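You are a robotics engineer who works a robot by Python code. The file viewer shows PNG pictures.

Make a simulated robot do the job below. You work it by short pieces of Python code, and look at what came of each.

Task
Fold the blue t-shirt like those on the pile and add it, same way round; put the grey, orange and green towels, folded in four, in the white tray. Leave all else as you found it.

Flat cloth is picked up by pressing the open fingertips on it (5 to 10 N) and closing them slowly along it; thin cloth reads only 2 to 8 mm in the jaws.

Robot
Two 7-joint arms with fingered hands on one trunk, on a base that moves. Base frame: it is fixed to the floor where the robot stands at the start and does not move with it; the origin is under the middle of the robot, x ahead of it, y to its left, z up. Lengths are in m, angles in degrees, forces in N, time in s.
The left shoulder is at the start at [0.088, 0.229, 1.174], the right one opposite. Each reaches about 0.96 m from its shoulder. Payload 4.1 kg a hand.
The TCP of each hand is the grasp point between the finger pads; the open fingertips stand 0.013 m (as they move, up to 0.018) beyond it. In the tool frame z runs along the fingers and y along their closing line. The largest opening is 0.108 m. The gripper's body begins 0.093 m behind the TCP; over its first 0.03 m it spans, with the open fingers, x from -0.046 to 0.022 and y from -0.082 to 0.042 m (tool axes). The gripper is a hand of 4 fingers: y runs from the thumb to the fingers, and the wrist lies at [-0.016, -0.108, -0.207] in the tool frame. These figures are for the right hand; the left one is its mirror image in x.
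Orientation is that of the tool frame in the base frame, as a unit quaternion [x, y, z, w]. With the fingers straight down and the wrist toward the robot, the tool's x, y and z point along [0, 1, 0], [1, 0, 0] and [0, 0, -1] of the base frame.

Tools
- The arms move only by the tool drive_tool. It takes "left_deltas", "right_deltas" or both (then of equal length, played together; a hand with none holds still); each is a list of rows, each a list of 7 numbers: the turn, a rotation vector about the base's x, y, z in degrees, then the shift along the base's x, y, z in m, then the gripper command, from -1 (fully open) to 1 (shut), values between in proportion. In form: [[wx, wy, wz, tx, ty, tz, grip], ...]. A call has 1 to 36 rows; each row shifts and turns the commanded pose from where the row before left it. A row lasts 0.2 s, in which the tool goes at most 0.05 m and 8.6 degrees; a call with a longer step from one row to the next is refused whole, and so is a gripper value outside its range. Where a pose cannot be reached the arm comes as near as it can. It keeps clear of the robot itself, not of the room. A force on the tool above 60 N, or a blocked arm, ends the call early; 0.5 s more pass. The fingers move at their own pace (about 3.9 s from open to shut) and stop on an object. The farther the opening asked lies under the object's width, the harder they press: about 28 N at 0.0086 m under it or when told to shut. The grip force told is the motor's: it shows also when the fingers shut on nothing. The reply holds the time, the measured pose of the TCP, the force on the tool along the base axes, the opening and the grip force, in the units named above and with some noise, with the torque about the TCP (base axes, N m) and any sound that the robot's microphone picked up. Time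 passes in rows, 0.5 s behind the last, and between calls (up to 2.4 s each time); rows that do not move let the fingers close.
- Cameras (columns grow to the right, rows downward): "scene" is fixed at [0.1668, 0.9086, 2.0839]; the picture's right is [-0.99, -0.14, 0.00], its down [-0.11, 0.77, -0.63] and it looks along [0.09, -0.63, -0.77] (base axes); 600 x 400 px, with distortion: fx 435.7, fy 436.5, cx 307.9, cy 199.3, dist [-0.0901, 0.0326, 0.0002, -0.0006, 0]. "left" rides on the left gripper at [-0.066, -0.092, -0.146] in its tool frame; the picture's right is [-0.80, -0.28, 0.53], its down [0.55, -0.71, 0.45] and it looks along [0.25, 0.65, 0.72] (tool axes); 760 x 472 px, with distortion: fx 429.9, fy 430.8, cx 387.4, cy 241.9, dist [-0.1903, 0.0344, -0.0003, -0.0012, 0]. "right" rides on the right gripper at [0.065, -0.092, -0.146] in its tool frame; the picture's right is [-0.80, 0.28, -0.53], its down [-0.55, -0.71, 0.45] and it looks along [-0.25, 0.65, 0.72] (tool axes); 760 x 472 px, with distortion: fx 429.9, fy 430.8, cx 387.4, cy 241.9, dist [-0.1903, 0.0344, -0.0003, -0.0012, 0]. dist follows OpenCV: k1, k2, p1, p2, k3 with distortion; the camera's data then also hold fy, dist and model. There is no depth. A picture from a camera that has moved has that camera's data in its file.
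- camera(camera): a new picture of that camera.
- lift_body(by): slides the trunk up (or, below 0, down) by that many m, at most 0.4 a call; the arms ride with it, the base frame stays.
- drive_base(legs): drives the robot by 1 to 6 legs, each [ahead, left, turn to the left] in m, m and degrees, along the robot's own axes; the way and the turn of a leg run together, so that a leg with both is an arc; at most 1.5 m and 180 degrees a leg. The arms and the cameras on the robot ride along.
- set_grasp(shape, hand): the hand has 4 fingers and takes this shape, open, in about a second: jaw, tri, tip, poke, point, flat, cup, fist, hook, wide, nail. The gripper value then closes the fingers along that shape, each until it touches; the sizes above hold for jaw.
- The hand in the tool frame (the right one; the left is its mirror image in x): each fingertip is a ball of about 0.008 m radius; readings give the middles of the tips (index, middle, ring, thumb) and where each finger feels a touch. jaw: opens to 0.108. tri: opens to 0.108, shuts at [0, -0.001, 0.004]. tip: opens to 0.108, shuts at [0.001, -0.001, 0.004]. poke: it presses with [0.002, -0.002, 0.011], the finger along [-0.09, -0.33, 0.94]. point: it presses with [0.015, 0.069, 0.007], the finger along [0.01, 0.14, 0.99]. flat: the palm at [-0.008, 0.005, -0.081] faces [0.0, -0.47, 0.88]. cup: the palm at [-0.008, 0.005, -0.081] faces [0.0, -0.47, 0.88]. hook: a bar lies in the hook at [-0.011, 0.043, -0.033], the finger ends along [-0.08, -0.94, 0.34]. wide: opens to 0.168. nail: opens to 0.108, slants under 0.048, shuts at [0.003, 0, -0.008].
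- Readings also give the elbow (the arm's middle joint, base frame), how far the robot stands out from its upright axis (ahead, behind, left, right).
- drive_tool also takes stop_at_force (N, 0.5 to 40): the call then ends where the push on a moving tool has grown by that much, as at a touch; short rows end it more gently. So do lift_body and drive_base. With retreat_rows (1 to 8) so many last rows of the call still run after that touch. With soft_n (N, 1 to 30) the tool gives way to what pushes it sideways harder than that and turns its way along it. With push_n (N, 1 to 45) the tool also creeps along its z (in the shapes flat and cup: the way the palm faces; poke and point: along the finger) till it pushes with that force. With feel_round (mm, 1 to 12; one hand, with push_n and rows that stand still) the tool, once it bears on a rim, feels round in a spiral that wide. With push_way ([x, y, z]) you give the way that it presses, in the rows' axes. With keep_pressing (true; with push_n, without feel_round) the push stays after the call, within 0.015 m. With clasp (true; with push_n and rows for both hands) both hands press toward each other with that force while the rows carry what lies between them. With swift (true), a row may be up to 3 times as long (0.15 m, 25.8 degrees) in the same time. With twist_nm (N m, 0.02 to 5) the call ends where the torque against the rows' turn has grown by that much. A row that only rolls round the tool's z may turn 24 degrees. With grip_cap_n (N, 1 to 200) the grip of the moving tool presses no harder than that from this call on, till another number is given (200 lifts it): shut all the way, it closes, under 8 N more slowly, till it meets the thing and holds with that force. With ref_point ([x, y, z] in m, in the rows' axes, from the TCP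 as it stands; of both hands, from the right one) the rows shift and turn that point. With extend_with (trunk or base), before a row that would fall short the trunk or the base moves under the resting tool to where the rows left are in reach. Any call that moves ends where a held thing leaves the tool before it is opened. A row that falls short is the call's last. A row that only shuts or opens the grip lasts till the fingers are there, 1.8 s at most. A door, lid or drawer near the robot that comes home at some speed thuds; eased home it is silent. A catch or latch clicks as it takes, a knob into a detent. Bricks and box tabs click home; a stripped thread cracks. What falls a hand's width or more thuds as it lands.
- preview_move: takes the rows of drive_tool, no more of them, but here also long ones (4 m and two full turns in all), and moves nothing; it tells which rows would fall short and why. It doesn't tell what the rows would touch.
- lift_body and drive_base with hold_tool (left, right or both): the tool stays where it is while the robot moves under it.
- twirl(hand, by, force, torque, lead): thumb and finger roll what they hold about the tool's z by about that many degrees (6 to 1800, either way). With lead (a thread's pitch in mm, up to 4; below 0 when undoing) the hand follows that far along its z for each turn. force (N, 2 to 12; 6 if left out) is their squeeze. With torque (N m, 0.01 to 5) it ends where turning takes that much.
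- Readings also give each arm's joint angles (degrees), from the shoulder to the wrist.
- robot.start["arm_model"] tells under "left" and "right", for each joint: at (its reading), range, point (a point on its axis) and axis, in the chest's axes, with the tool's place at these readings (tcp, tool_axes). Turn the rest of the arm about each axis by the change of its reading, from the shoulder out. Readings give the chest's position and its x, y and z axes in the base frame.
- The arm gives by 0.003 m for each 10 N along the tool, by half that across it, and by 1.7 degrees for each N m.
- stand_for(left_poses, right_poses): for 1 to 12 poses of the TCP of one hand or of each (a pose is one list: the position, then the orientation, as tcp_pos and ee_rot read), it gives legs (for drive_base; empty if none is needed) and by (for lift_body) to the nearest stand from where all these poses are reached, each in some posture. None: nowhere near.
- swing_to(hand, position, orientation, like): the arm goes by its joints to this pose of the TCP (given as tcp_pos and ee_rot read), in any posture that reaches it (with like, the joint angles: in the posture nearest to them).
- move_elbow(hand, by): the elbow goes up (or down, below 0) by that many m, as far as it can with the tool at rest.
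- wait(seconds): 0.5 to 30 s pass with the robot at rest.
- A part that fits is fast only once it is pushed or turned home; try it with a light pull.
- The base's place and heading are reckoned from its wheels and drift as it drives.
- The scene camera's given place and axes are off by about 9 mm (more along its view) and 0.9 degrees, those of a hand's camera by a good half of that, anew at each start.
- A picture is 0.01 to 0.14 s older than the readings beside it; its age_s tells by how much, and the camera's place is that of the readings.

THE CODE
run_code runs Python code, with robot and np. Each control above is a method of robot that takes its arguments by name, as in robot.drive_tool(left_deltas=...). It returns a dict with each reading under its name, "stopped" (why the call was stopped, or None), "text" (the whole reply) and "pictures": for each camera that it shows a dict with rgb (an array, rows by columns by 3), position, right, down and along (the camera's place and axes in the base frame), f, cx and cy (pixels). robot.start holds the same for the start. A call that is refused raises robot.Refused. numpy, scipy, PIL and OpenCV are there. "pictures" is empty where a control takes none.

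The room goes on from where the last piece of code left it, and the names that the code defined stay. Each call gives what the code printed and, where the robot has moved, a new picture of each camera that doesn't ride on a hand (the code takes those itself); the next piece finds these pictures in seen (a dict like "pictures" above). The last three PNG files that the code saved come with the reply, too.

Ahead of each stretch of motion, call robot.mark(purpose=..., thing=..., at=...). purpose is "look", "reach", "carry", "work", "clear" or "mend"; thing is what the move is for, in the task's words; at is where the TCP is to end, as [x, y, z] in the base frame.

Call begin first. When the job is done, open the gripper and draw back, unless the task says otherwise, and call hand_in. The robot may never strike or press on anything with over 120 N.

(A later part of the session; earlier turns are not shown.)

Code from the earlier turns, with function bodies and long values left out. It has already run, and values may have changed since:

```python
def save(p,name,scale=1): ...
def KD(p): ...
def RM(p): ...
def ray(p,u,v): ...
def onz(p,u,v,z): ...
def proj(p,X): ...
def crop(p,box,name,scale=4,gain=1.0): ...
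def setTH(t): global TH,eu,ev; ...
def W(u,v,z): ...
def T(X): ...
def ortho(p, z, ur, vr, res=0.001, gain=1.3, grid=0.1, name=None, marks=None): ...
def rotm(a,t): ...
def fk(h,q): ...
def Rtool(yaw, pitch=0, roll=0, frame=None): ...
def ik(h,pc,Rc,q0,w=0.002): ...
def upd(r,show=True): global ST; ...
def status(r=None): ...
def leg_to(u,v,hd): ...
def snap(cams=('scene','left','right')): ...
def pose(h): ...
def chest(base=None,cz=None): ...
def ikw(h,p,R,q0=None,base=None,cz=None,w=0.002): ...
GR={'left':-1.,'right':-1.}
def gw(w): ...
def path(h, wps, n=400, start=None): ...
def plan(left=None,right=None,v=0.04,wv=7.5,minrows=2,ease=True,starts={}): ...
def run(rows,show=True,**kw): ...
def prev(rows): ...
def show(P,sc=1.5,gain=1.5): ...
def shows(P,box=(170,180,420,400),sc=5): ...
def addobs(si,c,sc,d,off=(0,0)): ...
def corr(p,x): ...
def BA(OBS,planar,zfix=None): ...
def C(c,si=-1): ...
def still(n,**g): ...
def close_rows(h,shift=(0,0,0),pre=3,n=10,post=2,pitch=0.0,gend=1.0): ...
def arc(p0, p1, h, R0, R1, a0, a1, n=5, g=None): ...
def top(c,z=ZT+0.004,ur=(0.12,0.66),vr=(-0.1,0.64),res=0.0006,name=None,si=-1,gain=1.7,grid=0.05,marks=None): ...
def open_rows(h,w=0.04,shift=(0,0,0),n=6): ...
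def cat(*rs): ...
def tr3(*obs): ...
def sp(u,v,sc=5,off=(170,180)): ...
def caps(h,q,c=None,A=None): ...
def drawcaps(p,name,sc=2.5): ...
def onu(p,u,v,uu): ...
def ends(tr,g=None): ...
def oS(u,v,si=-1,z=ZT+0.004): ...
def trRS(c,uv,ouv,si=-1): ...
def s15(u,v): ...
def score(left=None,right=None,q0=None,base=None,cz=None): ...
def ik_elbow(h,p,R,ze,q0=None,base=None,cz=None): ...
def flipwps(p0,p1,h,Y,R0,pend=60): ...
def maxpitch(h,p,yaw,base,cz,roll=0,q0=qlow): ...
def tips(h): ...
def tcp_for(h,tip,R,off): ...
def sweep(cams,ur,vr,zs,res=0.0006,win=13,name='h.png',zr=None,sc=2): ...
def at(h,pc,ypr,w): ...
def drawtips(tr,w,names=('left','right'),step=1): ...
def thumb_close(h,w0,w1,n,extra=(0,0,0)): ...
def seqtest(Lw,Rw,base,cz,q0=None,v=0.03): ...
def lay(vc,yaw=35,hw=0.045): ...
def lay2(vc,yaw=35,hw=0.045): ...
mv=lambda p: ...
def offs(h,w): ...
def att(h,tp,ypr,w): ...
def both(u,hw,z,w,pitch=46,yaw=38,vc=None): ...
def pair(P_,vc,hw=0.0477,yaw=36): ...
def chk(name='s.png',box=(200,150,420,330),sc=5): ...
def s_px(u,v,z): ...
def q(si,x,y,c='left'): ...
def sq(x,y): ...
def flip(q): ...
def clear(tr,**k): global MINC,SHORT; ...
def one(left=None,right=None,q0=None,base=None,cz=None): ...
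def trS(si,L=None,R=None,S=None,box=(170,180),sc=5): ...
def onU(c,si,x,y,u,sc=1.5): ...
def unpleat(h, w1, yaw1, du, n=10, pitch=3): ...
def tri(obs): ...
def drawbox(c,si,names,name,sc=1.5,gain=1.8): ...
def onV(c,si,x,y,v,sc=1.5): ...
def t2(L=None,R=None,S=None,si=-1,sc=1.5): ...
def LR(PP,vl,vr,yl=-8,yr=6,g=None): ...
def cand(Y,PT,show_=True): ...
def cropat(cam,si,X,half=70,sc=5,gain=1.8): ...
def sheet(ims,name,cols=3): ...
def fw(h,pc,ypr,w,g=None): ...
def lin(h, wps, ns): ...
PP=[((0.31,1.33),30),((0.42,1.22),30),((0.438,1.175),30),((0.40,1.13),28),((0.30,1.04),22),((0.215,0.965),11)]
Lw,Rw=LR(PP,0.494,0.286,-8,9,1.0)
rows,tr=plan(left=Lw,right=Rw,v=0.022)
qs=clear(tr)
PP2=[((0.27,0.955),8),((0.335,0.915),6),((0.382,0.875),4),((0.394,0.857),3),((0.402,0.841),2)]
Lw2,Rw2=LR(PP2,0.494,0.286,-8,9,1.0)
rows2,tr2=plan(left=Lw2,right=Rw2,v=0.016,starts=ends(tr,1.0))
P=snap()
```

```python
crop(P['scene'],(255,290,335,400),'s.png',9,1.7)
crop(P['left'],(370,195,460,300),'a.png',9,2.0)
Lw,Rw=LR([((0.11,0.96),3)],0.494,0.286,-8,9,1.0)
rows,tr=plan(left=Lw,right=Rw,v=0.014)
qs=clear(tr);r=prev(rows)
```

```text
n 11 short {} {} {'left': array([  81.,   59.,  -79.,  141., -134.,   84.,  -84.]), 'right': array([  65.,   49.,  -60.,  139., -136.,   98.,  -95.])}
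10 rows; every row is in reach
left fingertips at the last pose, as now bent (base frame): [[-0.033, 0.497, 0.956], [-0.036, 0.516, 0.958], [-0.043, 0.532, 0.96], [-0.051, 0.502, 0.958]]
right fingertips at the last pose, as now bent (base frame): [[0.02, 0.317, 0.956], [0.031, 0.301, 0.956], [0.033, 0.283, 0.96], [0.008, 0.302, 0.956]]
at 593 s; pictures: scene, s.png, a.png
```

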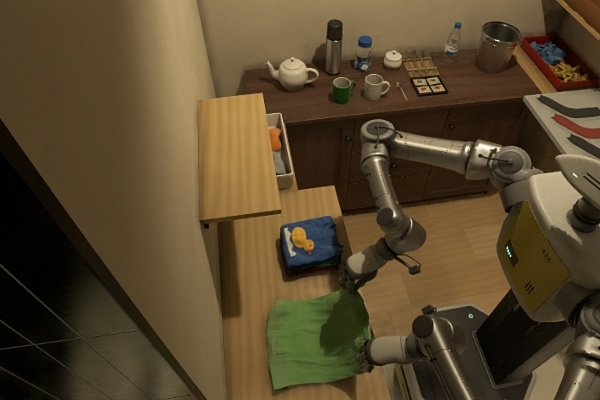

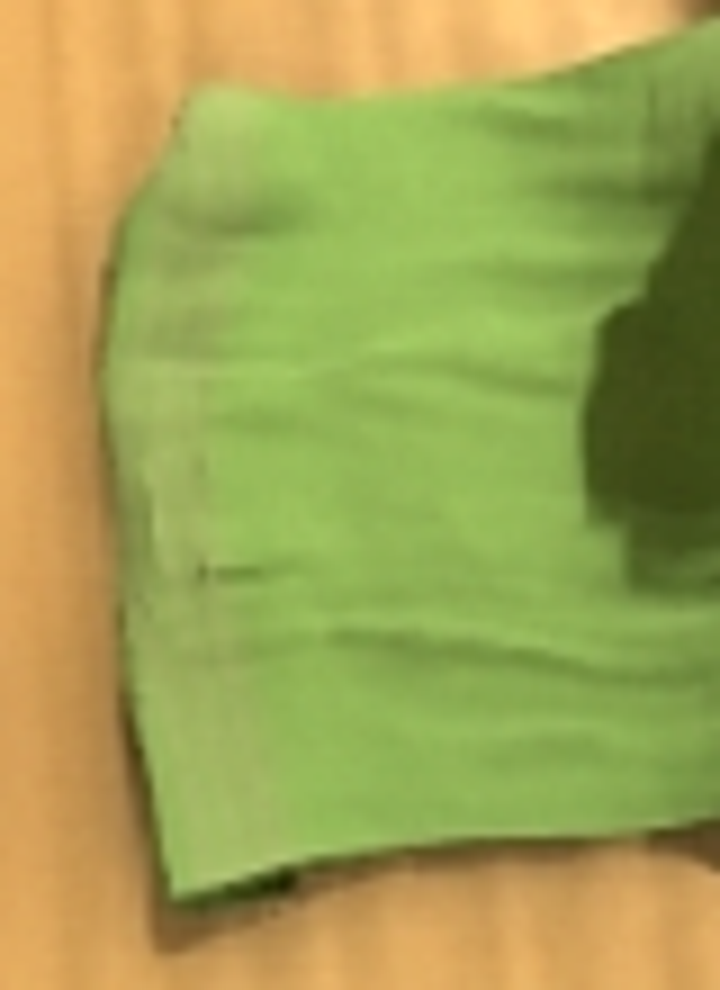

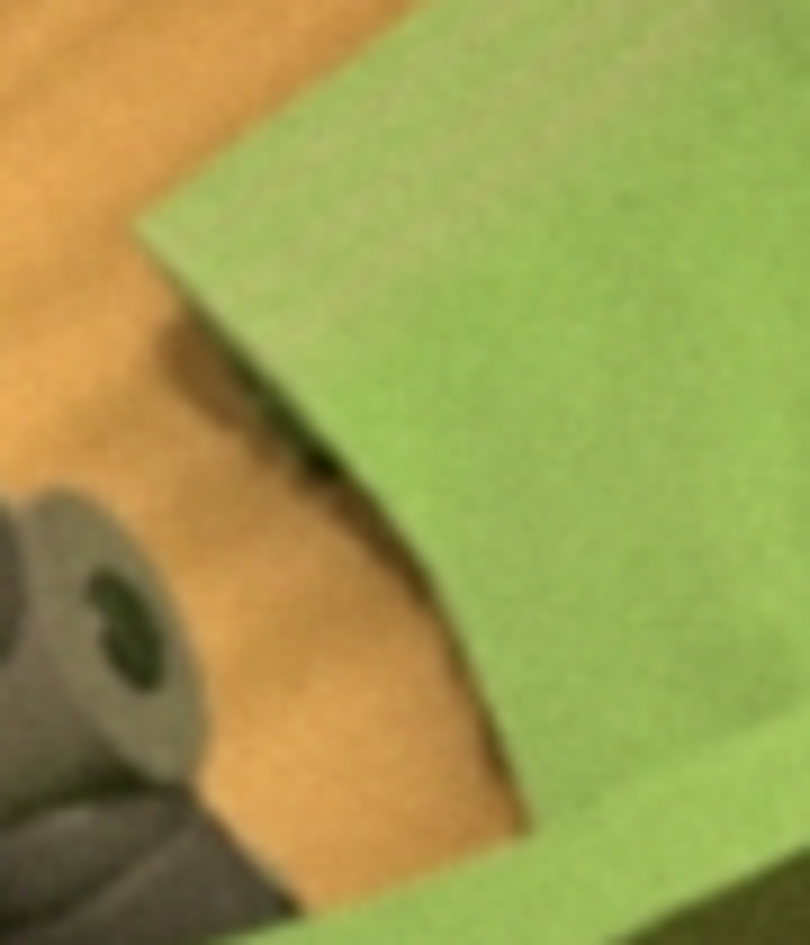

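```python
robot.mark(purpose='mend',thing='green towel',at=list(W(*Lw[-1][0])))
r=run(rows)
P=snap();show(P)
s=top('scene',0.818,(0.05,0.57),(0.15,0.64),0.0006,'s.png',-1,1.5,0.05)
```

```text
t=595.3 stopped=None
 L uvz=[0.1096 0.4948 0.9603] w=0.0059 gf=13.6 F=[-0.9 -0.7 -2.3] q=[  81   59  -79  142 -134   84  -83] elb=[0.06 0.84 1.26]
 R uvz=[0.1097 0.2862 0.96  ] w=0.0036 gf=13.7 F=[ 1.4  1.2 -0.3] q=[  65   49  -60  140 -136   98  -94] elb=[ 0.07 -0.07  1.15]
 base uv=[-0.334  0.373] hd=17.7 chest z=1.210
snap 156
at 595 s; pictures: scene, l.png, r.png, s.png
```

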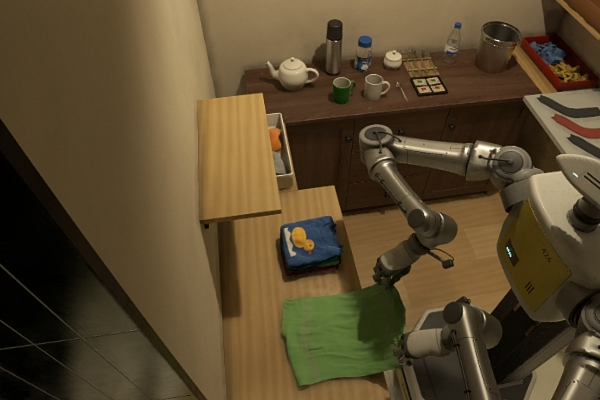

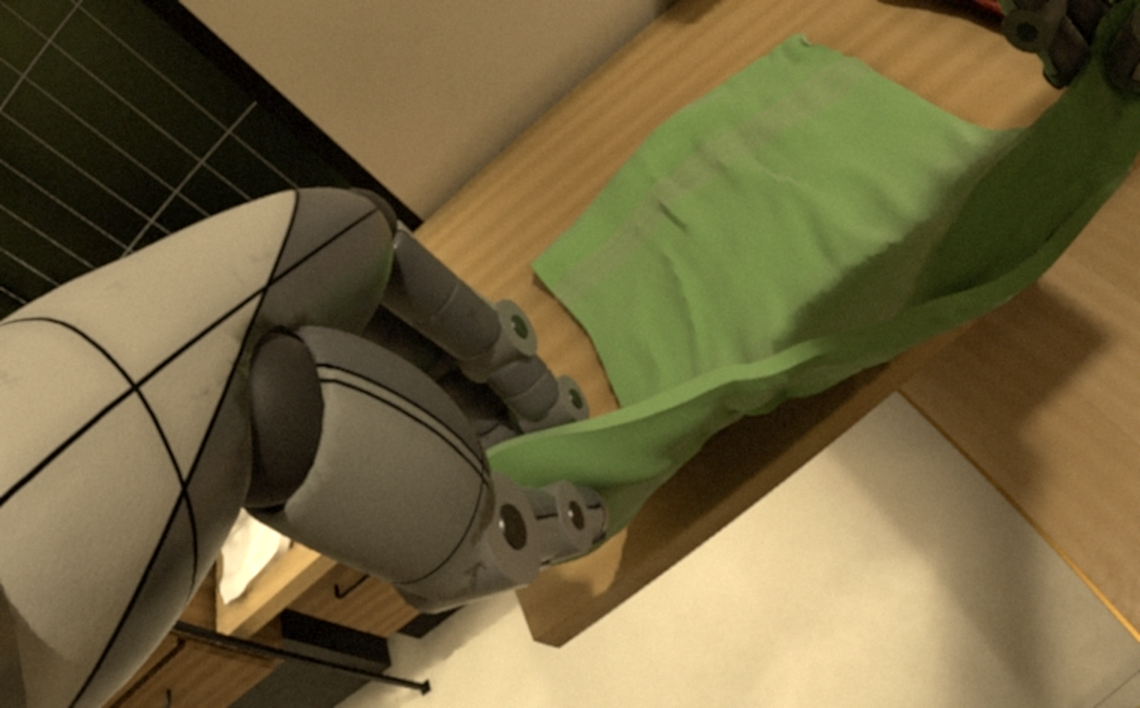

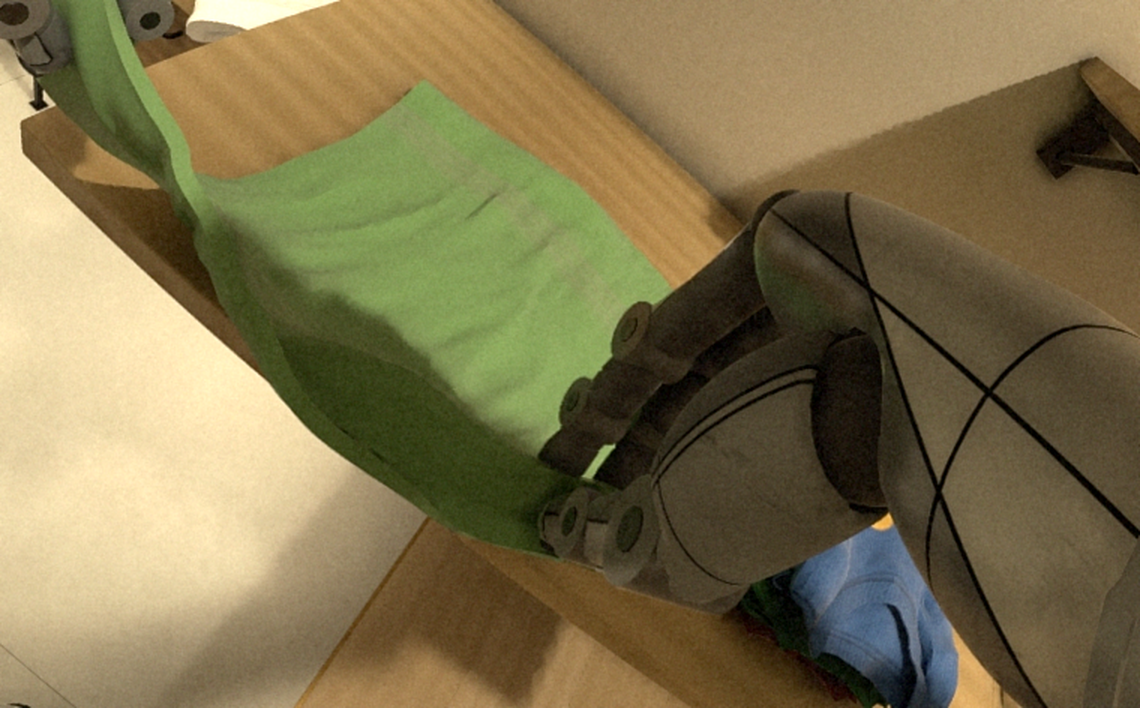

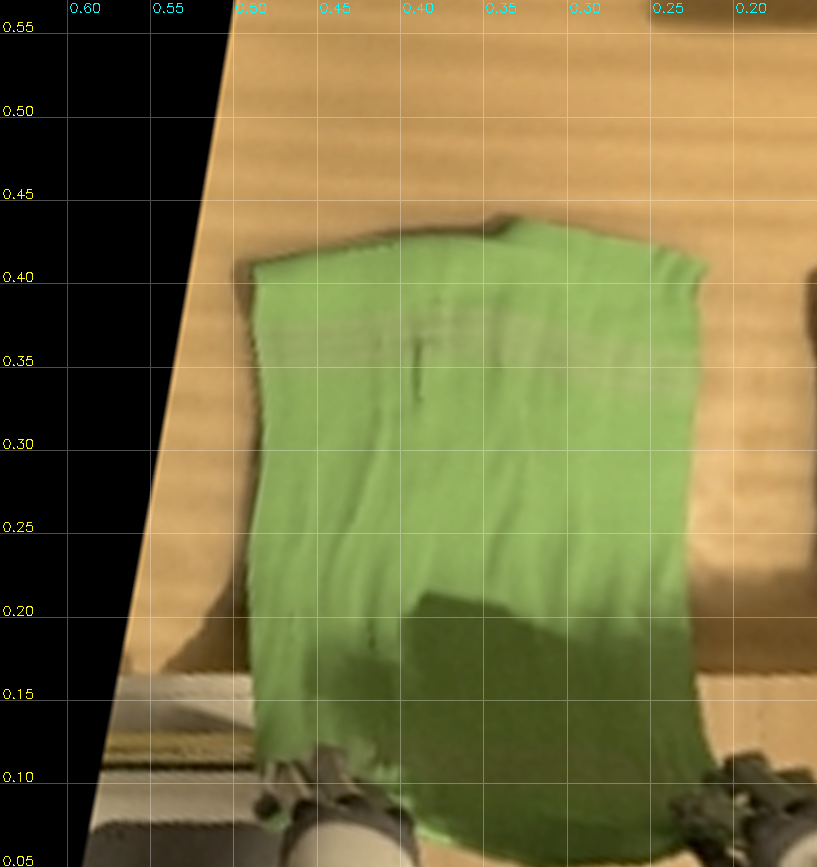

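```python
crop(P['scene'],(270,285,350,400),'s.png',9,1.7)
crop(P['left'],(340,10,600,230),'a.png',4,2.0)
crop(P['right'],(230,40,460,220),'b.png',4,2.0)
print(t2(L=(531,265),R=(423,80)))
```

```text
(array([0.39 , 0.494, 0.834]), [0.0005, 0.0005])
at 595 s; pictures: s.png, a.png, b.png
```

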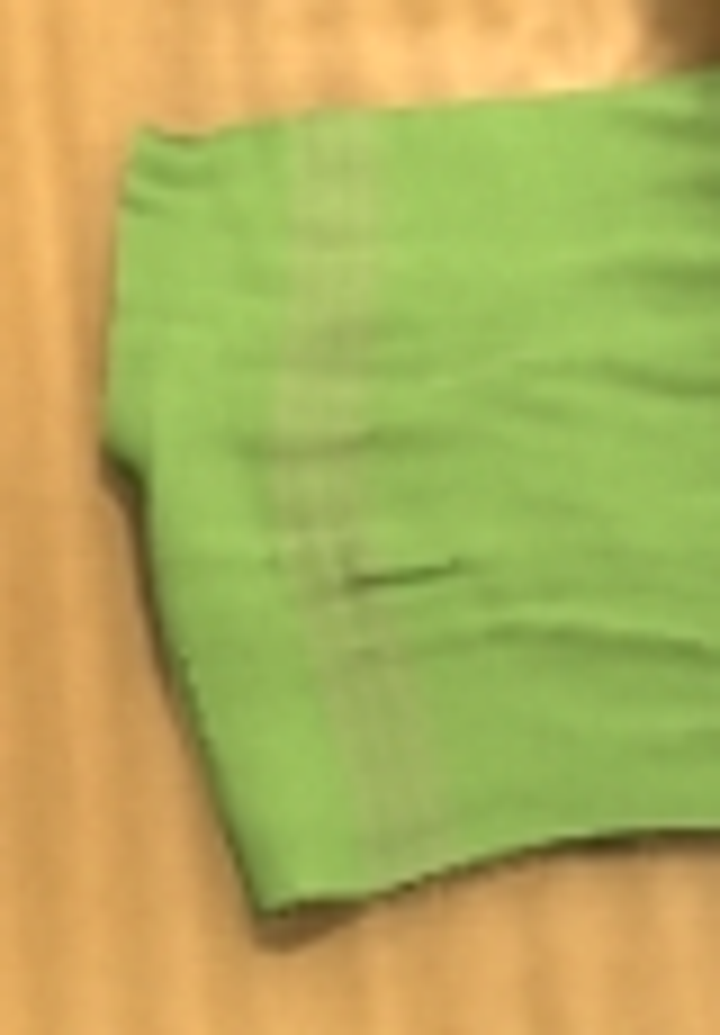

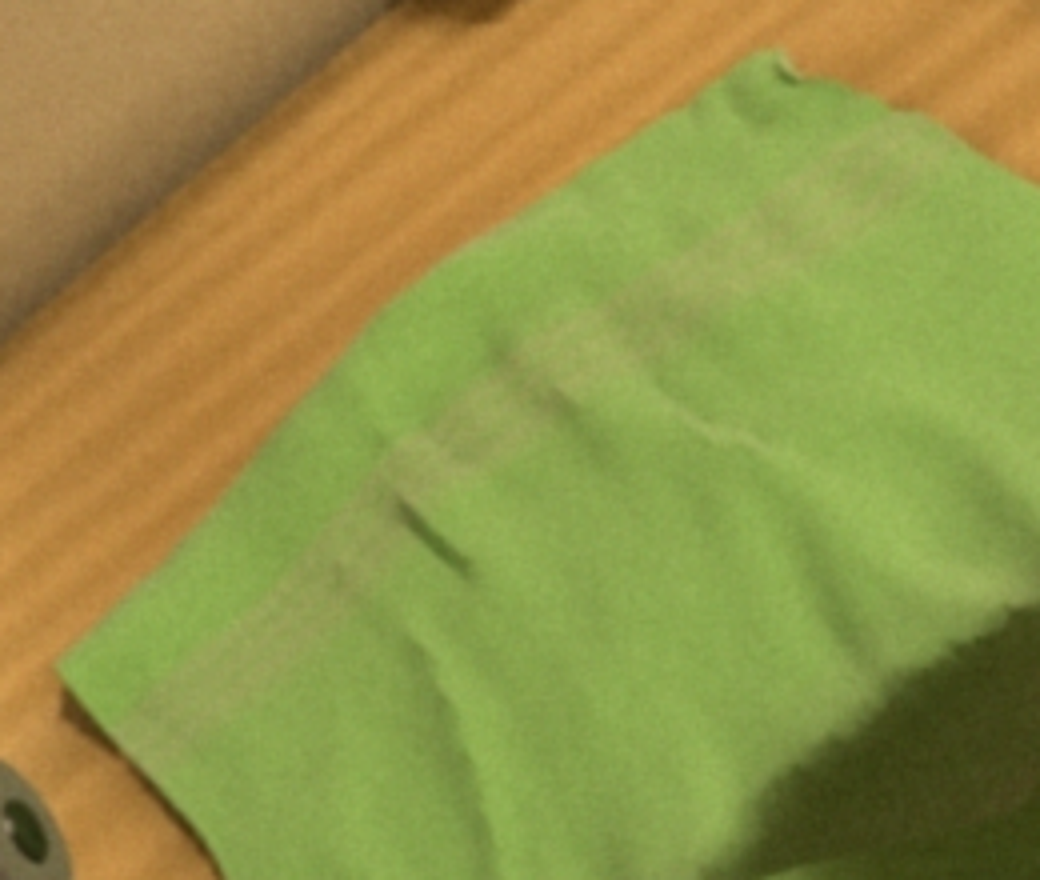

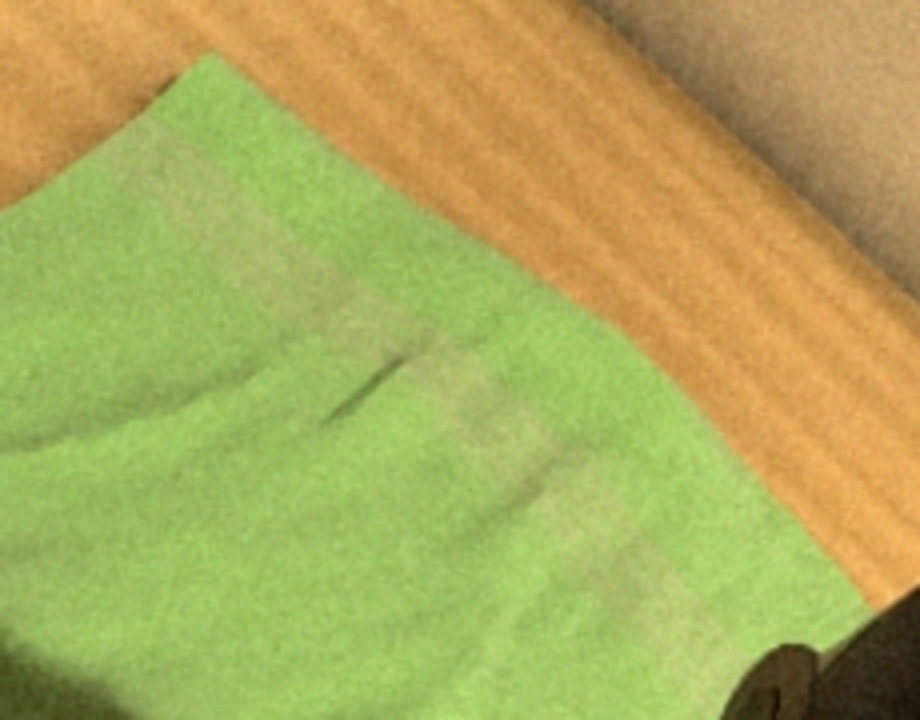

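```python
robot.mark(purpose='mend',thing='green towel',at=list(pose('left')[0]+W(-0.05,0,0)))
r=robot.drive_base(legs=[[-0.05,0,0]]);upd(r)
P=snap();show(P)
s=top('scene',0.818,(0.0,0.52),(0.15,0.64),0.0006,'s.png',-1,1.5,0.05)
```

```text
t=597.0 stopped=None
 L uvz=[0.0616 0.4948 0.96  ] w=0.0049 gf=13.9 F=[-0.5 -0.3 -1.1] q=[  81   59  -79  142 -134   84  -83] elb=[0.01 0.84 1.26]
 R uvz=[0.0616 0.2863 0.9597] w=0.0018 gf=13.8 F=[ 0.1 -0.7 -0.6] q=[  65   49  -60  140 -136   98  -94] elb=[ 0.02 -0.07  1.15]
 base uv=[-0.386  0.372] hd=17.7 chest z=1.210
snap 157
at 597 s; pictures: scene, l.png, r.png, s.png
```

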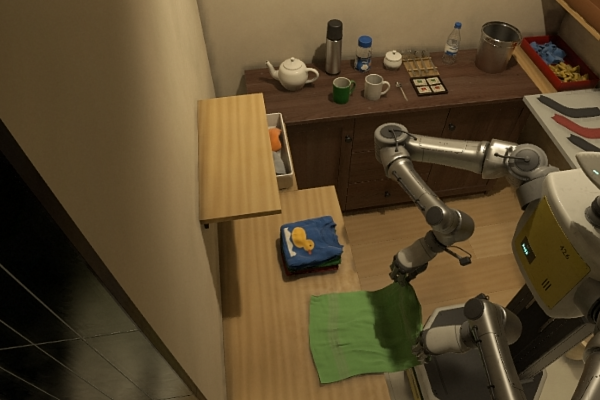

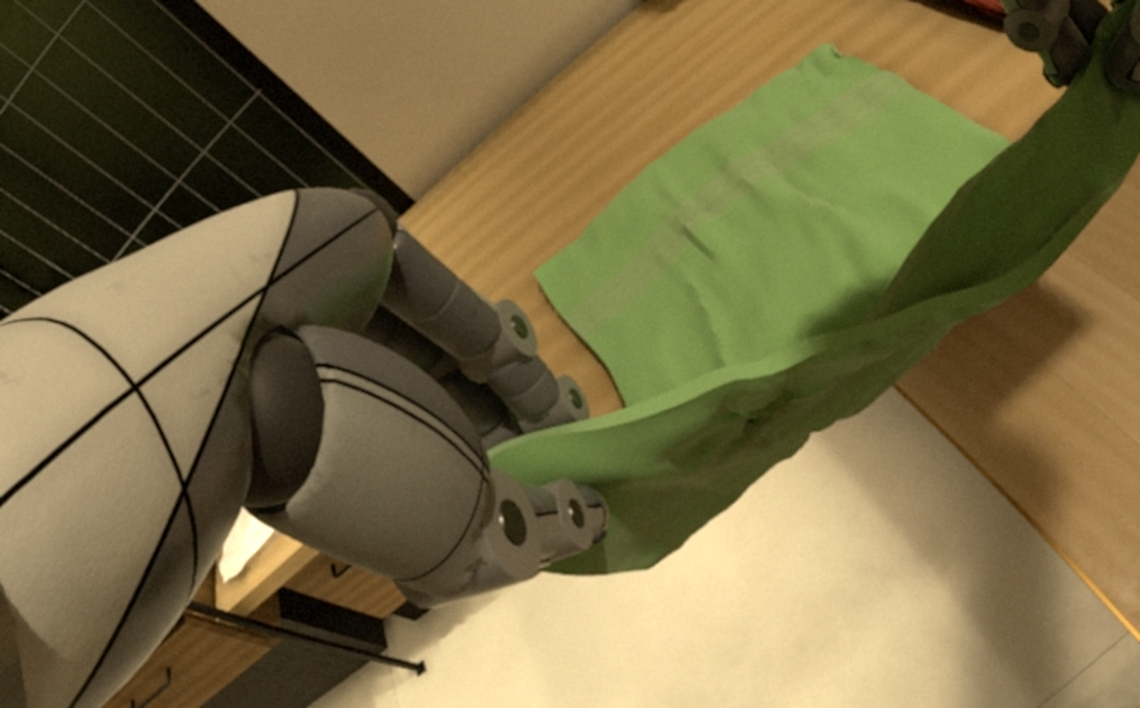

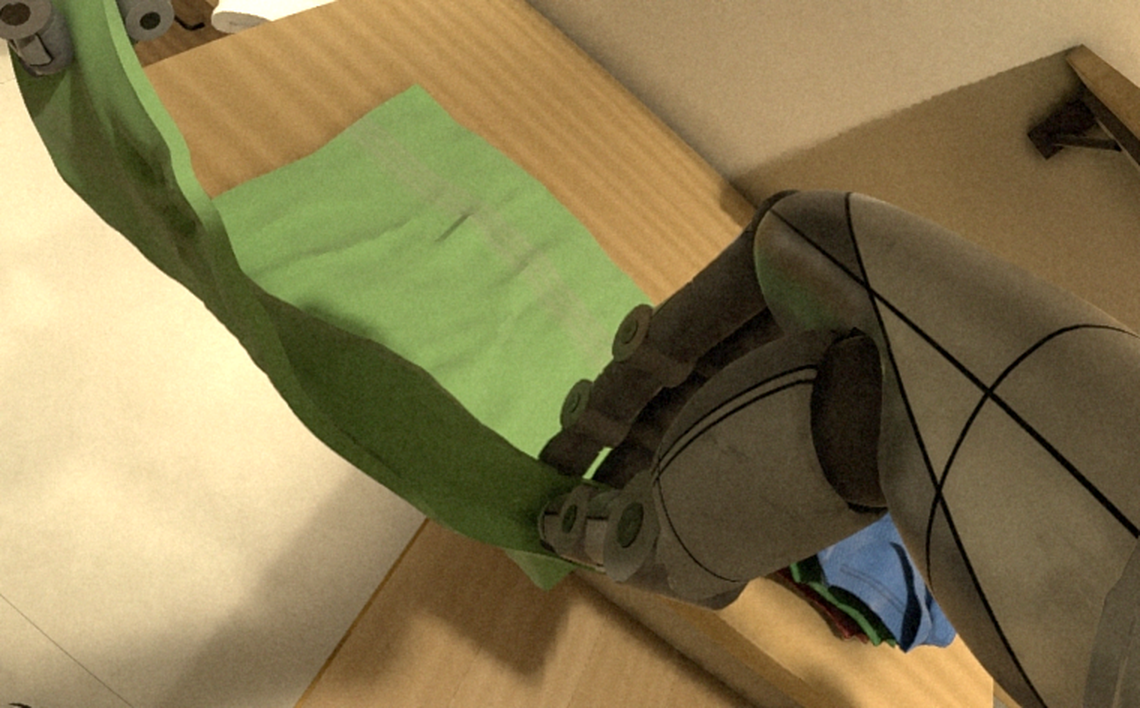

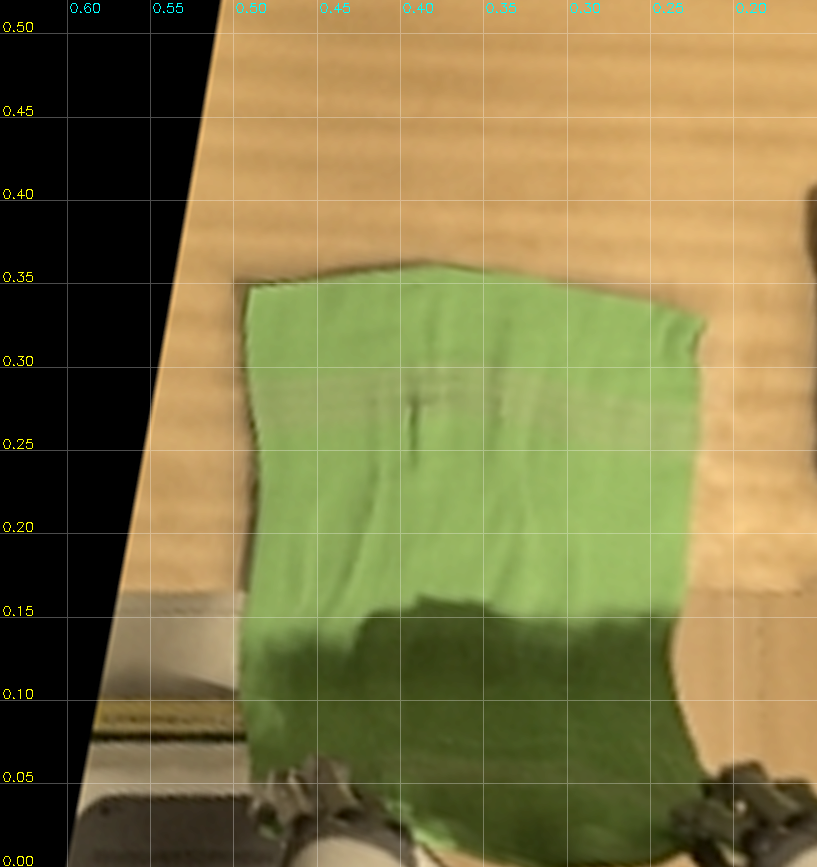

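```python
print(t2(L=(534,273),R=(416,83)),T(onz(C('left'),829/1.5,44/1.5,0.822)))
PP=[((0.13,0.993),6,0.0),((0.20,0.975),6,0.3),((0.265,0.92),5,0.65),((0.302,0.875),4,0.9),((0.314,0.857),3,1),((0.322,0.841),2,1)]
Lw=[((u,0.4945-0.025*min(1,f+0.2),z),Rtool(-8,p,0),1.0) for (u,z),p,f in PP]
Rw=[((u-0.024*f,0.2865-0.024*min(1,f+0.2),z),Rtool(9-3*f,p,0),1.0) for (u,z),p,f in PP]
rows,tr=plan(left=Lw,right=Rw,v=0.016)
clear(tr);r=prev(rows)
robot.mark(purpose='work',thing='green towel',at=list(W(*Lw[-1][0])))
if 'every row' in r['text'] and MINC>0.01:
    r=run(rows)
P=snap();show(P)
s=top('scene',0.822,(0.05,0.47),(0.15,0.58),0.0005,'s.png',-1,1.5,0.05)
```

```text
(array([0.34 , 0.497, 0.829]), [0.0001, 0.0001]) [0.3301 0.2255 0.822 ]
n 24 short {} {'arms': ((0.057), 'cam', 'cam', 23)} {'left': array([  75.,   43.,  -84.,   84., -131.,   51., -114.]), 'right': array([  60.,   44.,  -64.,   91., -140.,   63., -121.])}
23 rows; every row is in reach
left fingertips at the last pose, as now bent (base frame): [[0.176, 0.537, 0.838], [0.173, 0.556, 0.839], [0.166, 0.572, 0.842], [0.159, 0.542, 0.839]]
right fingertips at the last pose, as now bent (base frame): [[0.206, 0.35, 0.837], [0.217, 0.334, 0.837], [0.217, 0.316, 0.841], [0.194, 0.336, 0.838]]
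t=603.0 stopped=None
 L uvz=[0.3217 0.4695 0.841 ] w=0.0052 gf=13.7 F=[-2.1  0.1 -0.2] q=[  74   43  -83   85 -132   52 -113] elb=[0.05 0.77 1.18]
 R uvz=[0.2976 0.2618 0.8412] w=0.0016 gf=14.1 F=[-1.5 -0.1  0.3] q=[  61   44  -64   92 -140   64 -120] elb=[ 0.02 -0.05  1.11]
 base uv=[-0.386  0.372] hd=17.7 chest z=1.211
snap 158
at 603 s; pictures: scene, l.png, r.png, s.png
```

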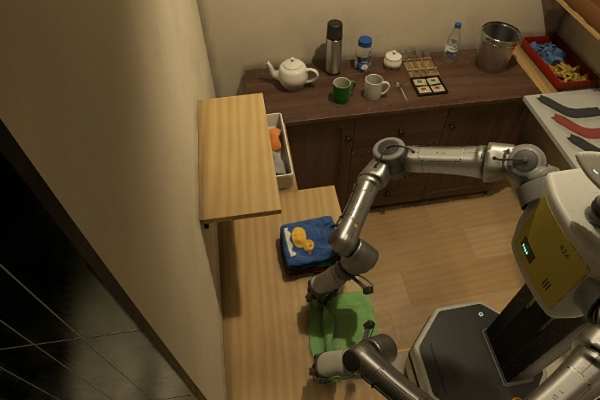

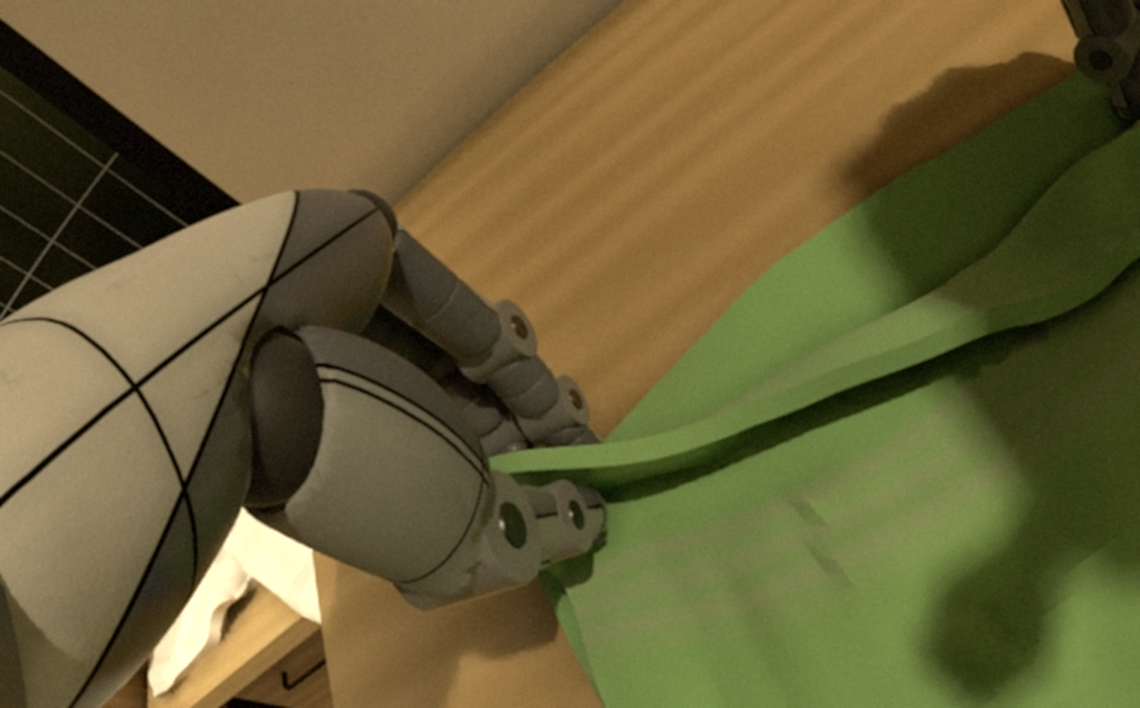

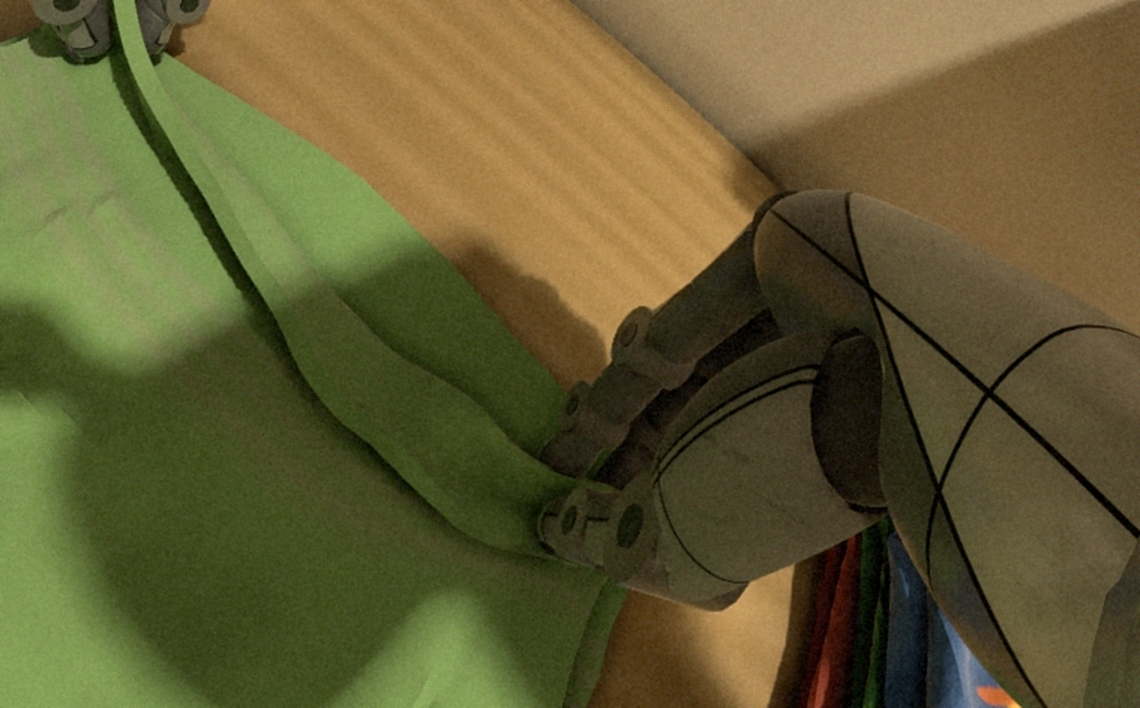

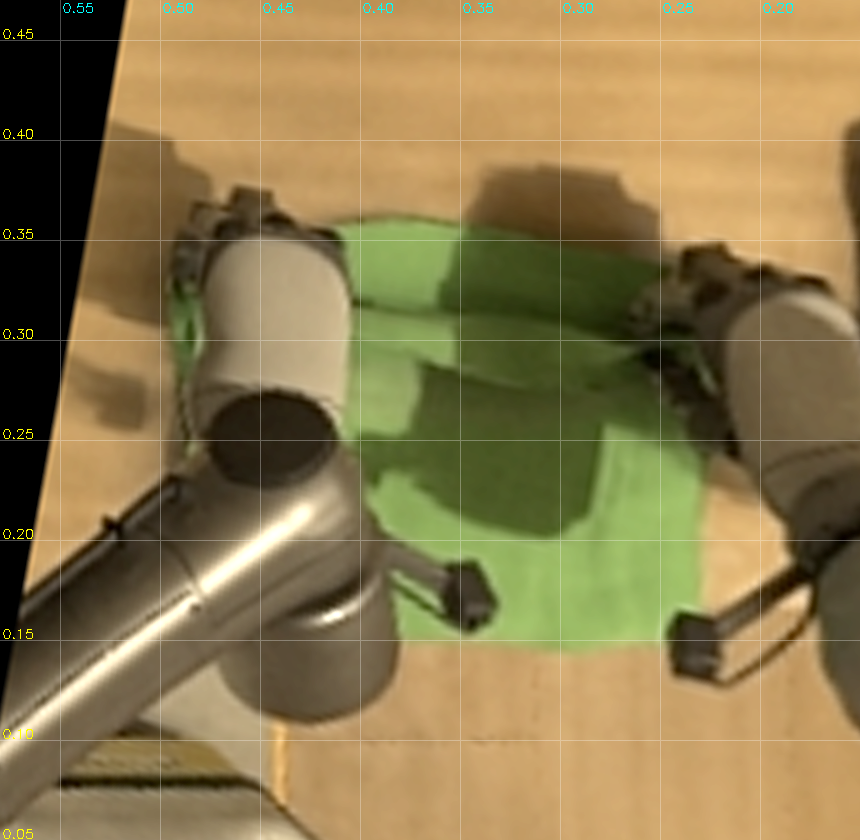

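```python
pl=T(pose('left')[0]);pr=T(pose('right')[0]);RLc=pose('left')[1];RRc=pose('right')[1]
g=gw(0.044)
r1,t1=lin('left',[(pl+[0.006,0,0],RLc,gw(0.018)),(pl+[0.022,0,0.002],RLc,g),(pl+[0.03,0,0.02],RLc,g),(pl+[0.02,0.005,0.08],RLc,g)],[3,5,2,3])
r2,t2_=lin('right',[(pr+[0.008,0,0.001],RRc,gw(0.018)),(pr+[0.032,0,0.005],RRc,g),(pr+[0.045,0,0.022],RRc,g),(pr+[0.04,0,0.08],RRc,g)],[3,5,2,3])
rows={**r1,**r2};tr={**t1,**t2_}
for k in rows:
    for i in range(3): rows[k][i][6]=gw(0.02)
clear(tr);r=prev(rows)
robot.mark(purpose='clear',thing='green towel',at=list(W(*(pl+[0.02,0.005,0.08]))))
if 'every row' in r['text'] and MINC>0.01:
    r=run(rows)
P=snap();show(P)
s=top('scene',0.826,(0.05,0.47),(0.15,0.58),0.0005,'s.png',-1,1.5,0.05)
```

```text
n 14 short {} {'arms': ((0.055), 'cam', 'cam', 10)} {'left': array([  80.,   46.,  -81.,   84., -122.,   54., -121.]), 'right': array([  68.,   45.,  -62.,   86., -131.,   66., -128.])}
13 rows; every row is in reach
left fingertips at the last pose, as now bent (base frame): [[0.194, 0.548, 0.918], [0.191, 0.567, 0.919], [0.184, 0.583, 0.922], [0.176, 0.553, 0.919]]
right fingertips at the last pose, as now bent (base frame): [[0.244, 0.363, 0.917], [0.255, 0.347, 0.917], [0.255, 0.328, 0.921], [0.232, 0.349, 0.917]]
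t=606.3 stopped=None
 L uvz=[0.3421 0.4749 0.9213] w=0.0436 gf=0.1 F=[-0.6 -0.5 -1.3] q=[  81   47  -82   85 -123   55 -120] elb=[0.05 0.78 1.23]
 R uvz=[0.3376 0.2622 0.9208] w=0.0434 gf=0.1 F=[ 1.  -0.3 -1.7] q=[  68   45  -61   87 -131   66 -127] elb=[ 0.04 -0.04  1.15]
 base uv=[-0.386  0.372] hd=17.7 chest z=1.210
snap 159
at 606 s; pictures: scene, l.png, r.png, s.png
```

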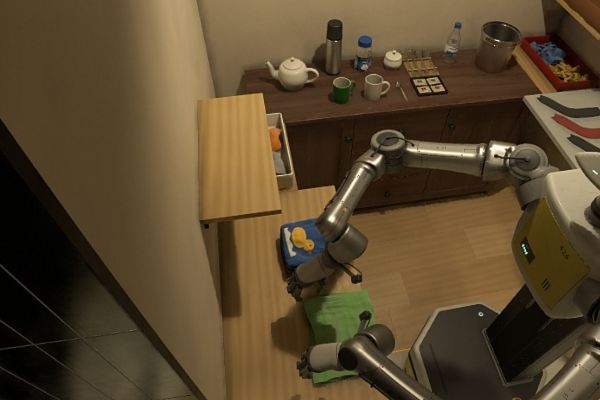

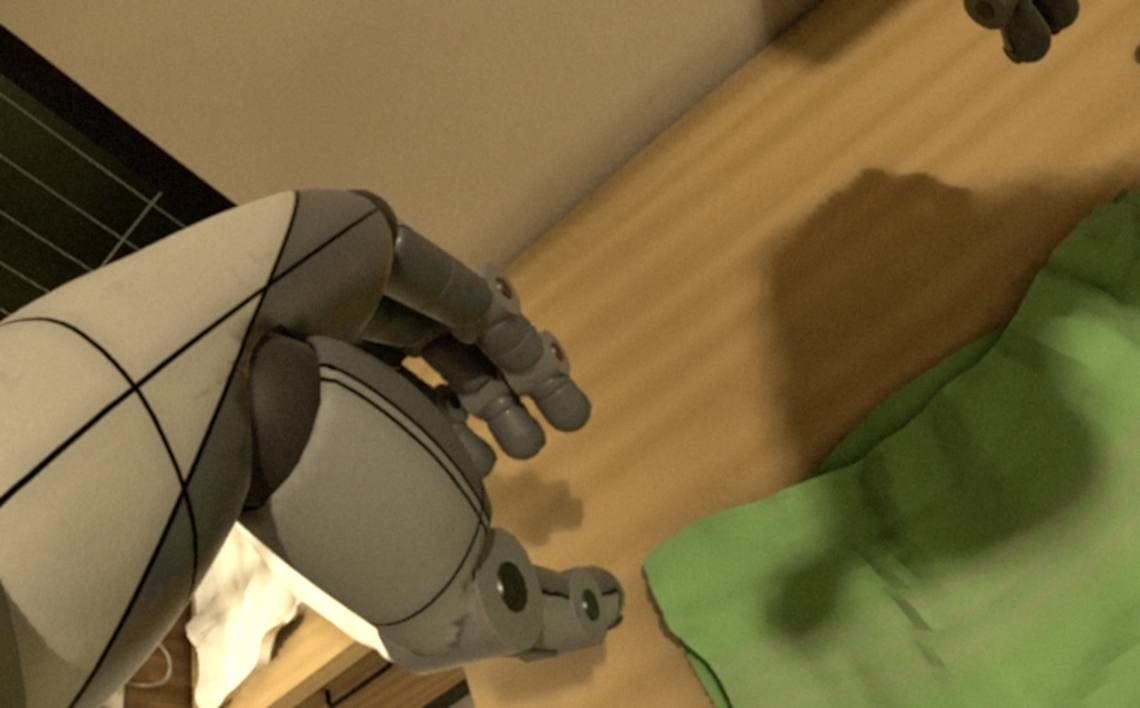

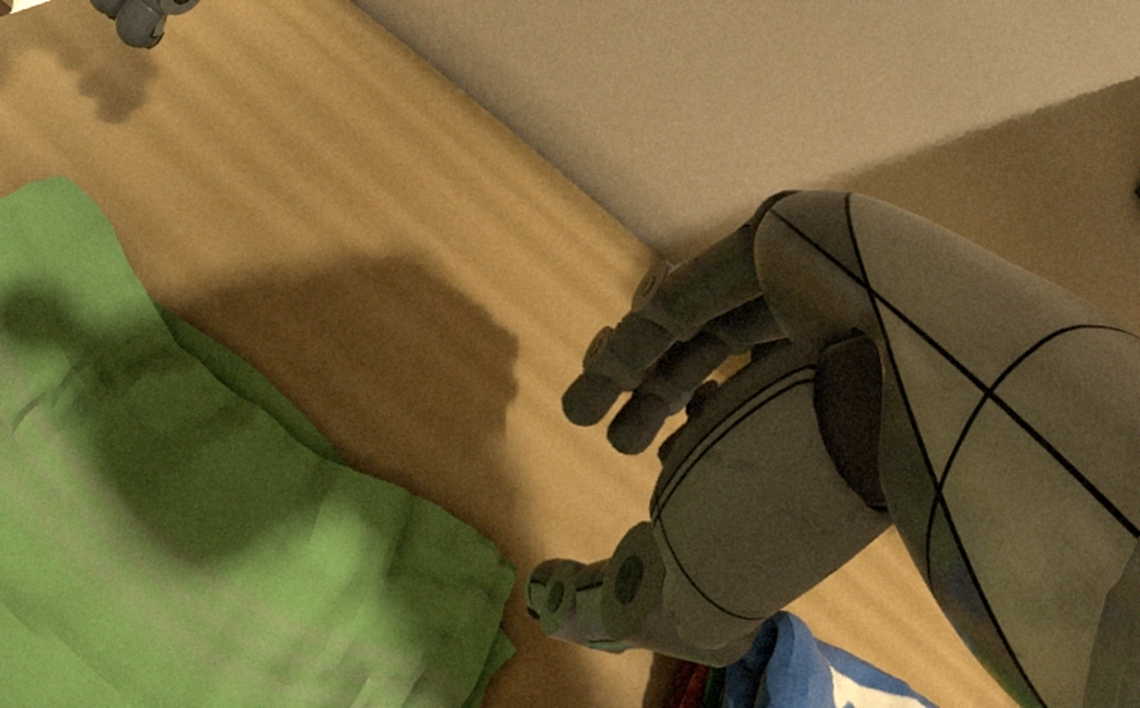

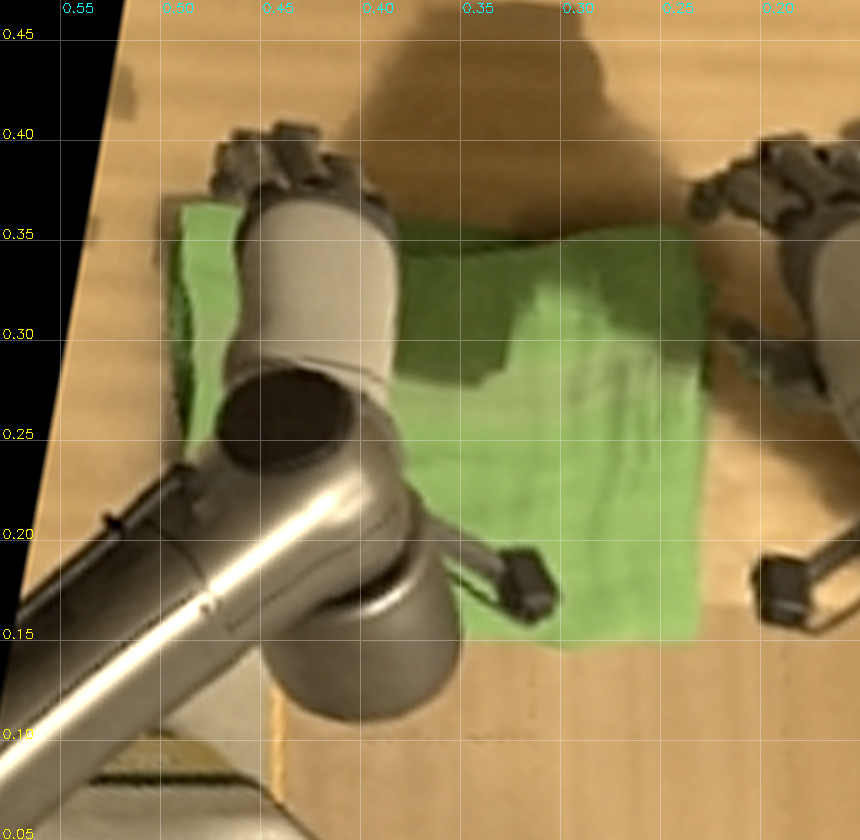

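```python
a=top('left',0.828,(0.15,0.42),(0.2,0.53),0.0005,'a.png',-1,1.7,0.05)
b=top('right',0.828,(0.15,0.42),(0.2,0.53),0.0005,'b.png',-1,1.7,0.05)
def turnw(y0,dy,c0=(0.255,0.362),c1=(0.335,0.375),c2=(0.30,0.375),z=0.822):
    return [((c0[0],c0[1],z+0.06),Rtool(y0,0,0),None),((c0[0],c0[1],z),Rtool(y0,0,0),None),((c1[0]-0.02,c1[1],z),Rtool(y0+dy*0.1,0,0),None),((c1[0],c1[1],z),Rtool(y0+dy*0.5,0,0),None),((c2[0],c2[1],z),Rtool(y0+dy,0,0),None)]
parkL=((0.12,0.66,1.02),Rtool(-10,10,0),None);parkR=((0.12,0.08,1.02),Rtool(10,10,0),None)
for y0 in(-90,-75,-60):
    print('R',y0);w=[(T(pose('right')[0]),pose('right')[1],None)]+turnw(y0,95)
    seqtest([(T(pose('left')[0]),pose('left')[1],None)]+[parkL]*5,w,None,None)
for y0 in(90,75,60):
    print('L',y0);w=[(T(pose('left')[0]),pose('left')[1],None)]+turnw(y0,-95)
    seqtest(w,[(T(pose('right')[0]),pose('right')[1],None)]+[parkR]*5,None,None)
```

```text
R -90
n 32 short {} {('right', 'table'): ((0.059), 'palm', 17), 'arms': ((0.059), 'cam', 'cam', 1)} {'left': array([  78.,   96.,  -79.,  135., -126.,   48., -114.]), 'right': array([  78.,   30.,  -87.,   79., -132.,   58., -104.])}
R -75
n 31 short {} {('right', 'table'): ((0.059), 'palm', 16)} {'left': array([  78.,   96.,  -79.,  135., -126.,   48., -114.]), 'right': array([  73.,   33.,  -80.,   79., -129.,   51., -125.])}
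R -60
n 30 short {} {('right', 'table'): ((0.059), 'palm', 15)} {'left': array([  78.,   96.,  -79.,  135., -126.,   48., -114.]), 'right': array([  66.,   33.,  -71.,   76., -121.,   46., -154.])}
L 90
n 32 short {} {('left', 'table'): ((0.059), 'palm', 17), 'arms': ((0.059), 'cam', 'cam', 1)} {'left': array([  78.,   30.,  -87.,   79., -132.,   58., -104.]), 'right': array([  54.,   95.,  -52.,  134., -123.,   52., -121.])}
L 75
n 31 short {} {('left', 'table'): ((0.059), 'palm', 16)} {'left': array([  77.,   33.,  -87.,   79., -127.,   47., -121.]), 'right': array([  54.,   95.,  -52.,  134., -123.,   52., -121.])}
L 60
n 30 short {} {('left', 'table'): ((0.059), 'palm', 15)} {'left': array([  76.,   35.,  -88.,   75., -114.,   37., -146.]), 'right': array([  54.,   95.,  -53.,  134., -123.,   52., -121.])}
at 606 s; pictures: a.png, b.png
```

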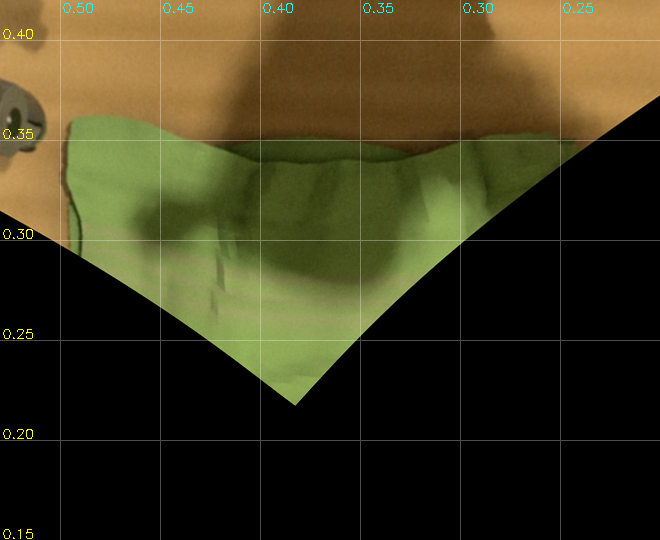

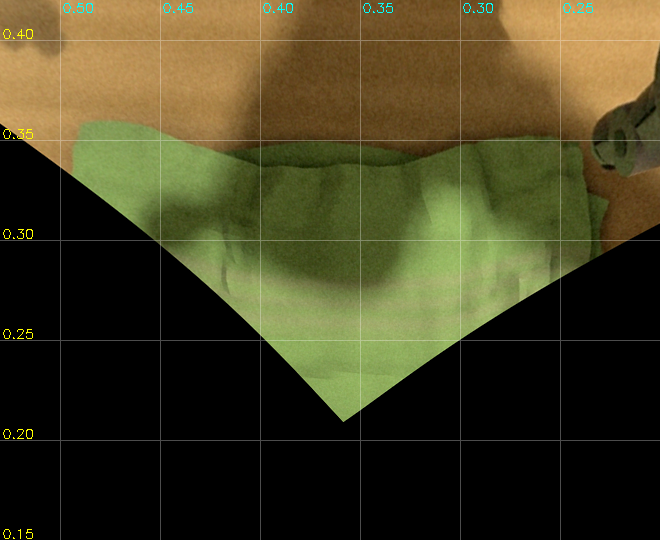

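```python
robot.mark(purpose='reach',thing='green towel',at=list(W(0.255,0.362,0.83)))
r=robot.set_grasp(shape='wide',hand='right');GR['right']=-1.0;upd(r)
p,R=pose('right');tp=np.array(tips('right'));o=np.array([R.T@(W(*x)-p) for x in tp]);print(o.round(4))
```

```text
t=607.2 stopped=None
 L uvz=[0.3419 0.4748 0.9212] w=0.0436 gf=0.2 F=[-0.6 -0.5 -1.1] q=[  81   47  -82   85 -123   55 -120] elb=[0.05 0.78 1.23]
 R uvz=[0.3377 0.2625 0.921 ] w=0.1652 gf=0.1 F=[ 1.  -0.3 -1.7] q=[  68   45  -61   87 -131   66 -127] elb=[ 0.04 -0.04  1.15]
 base uv=[-0.386  0.372] hd=17.7 chest z=1.210
[[ 0.0093  0.0895 -0.0184]
 [-0.0102  0.0887 -0.0169]
 [-0.0282  0.0879 -0.0187]
 [-0.0104 -0.0891 -0.0151]]
at 607 s; pictures: scene
```

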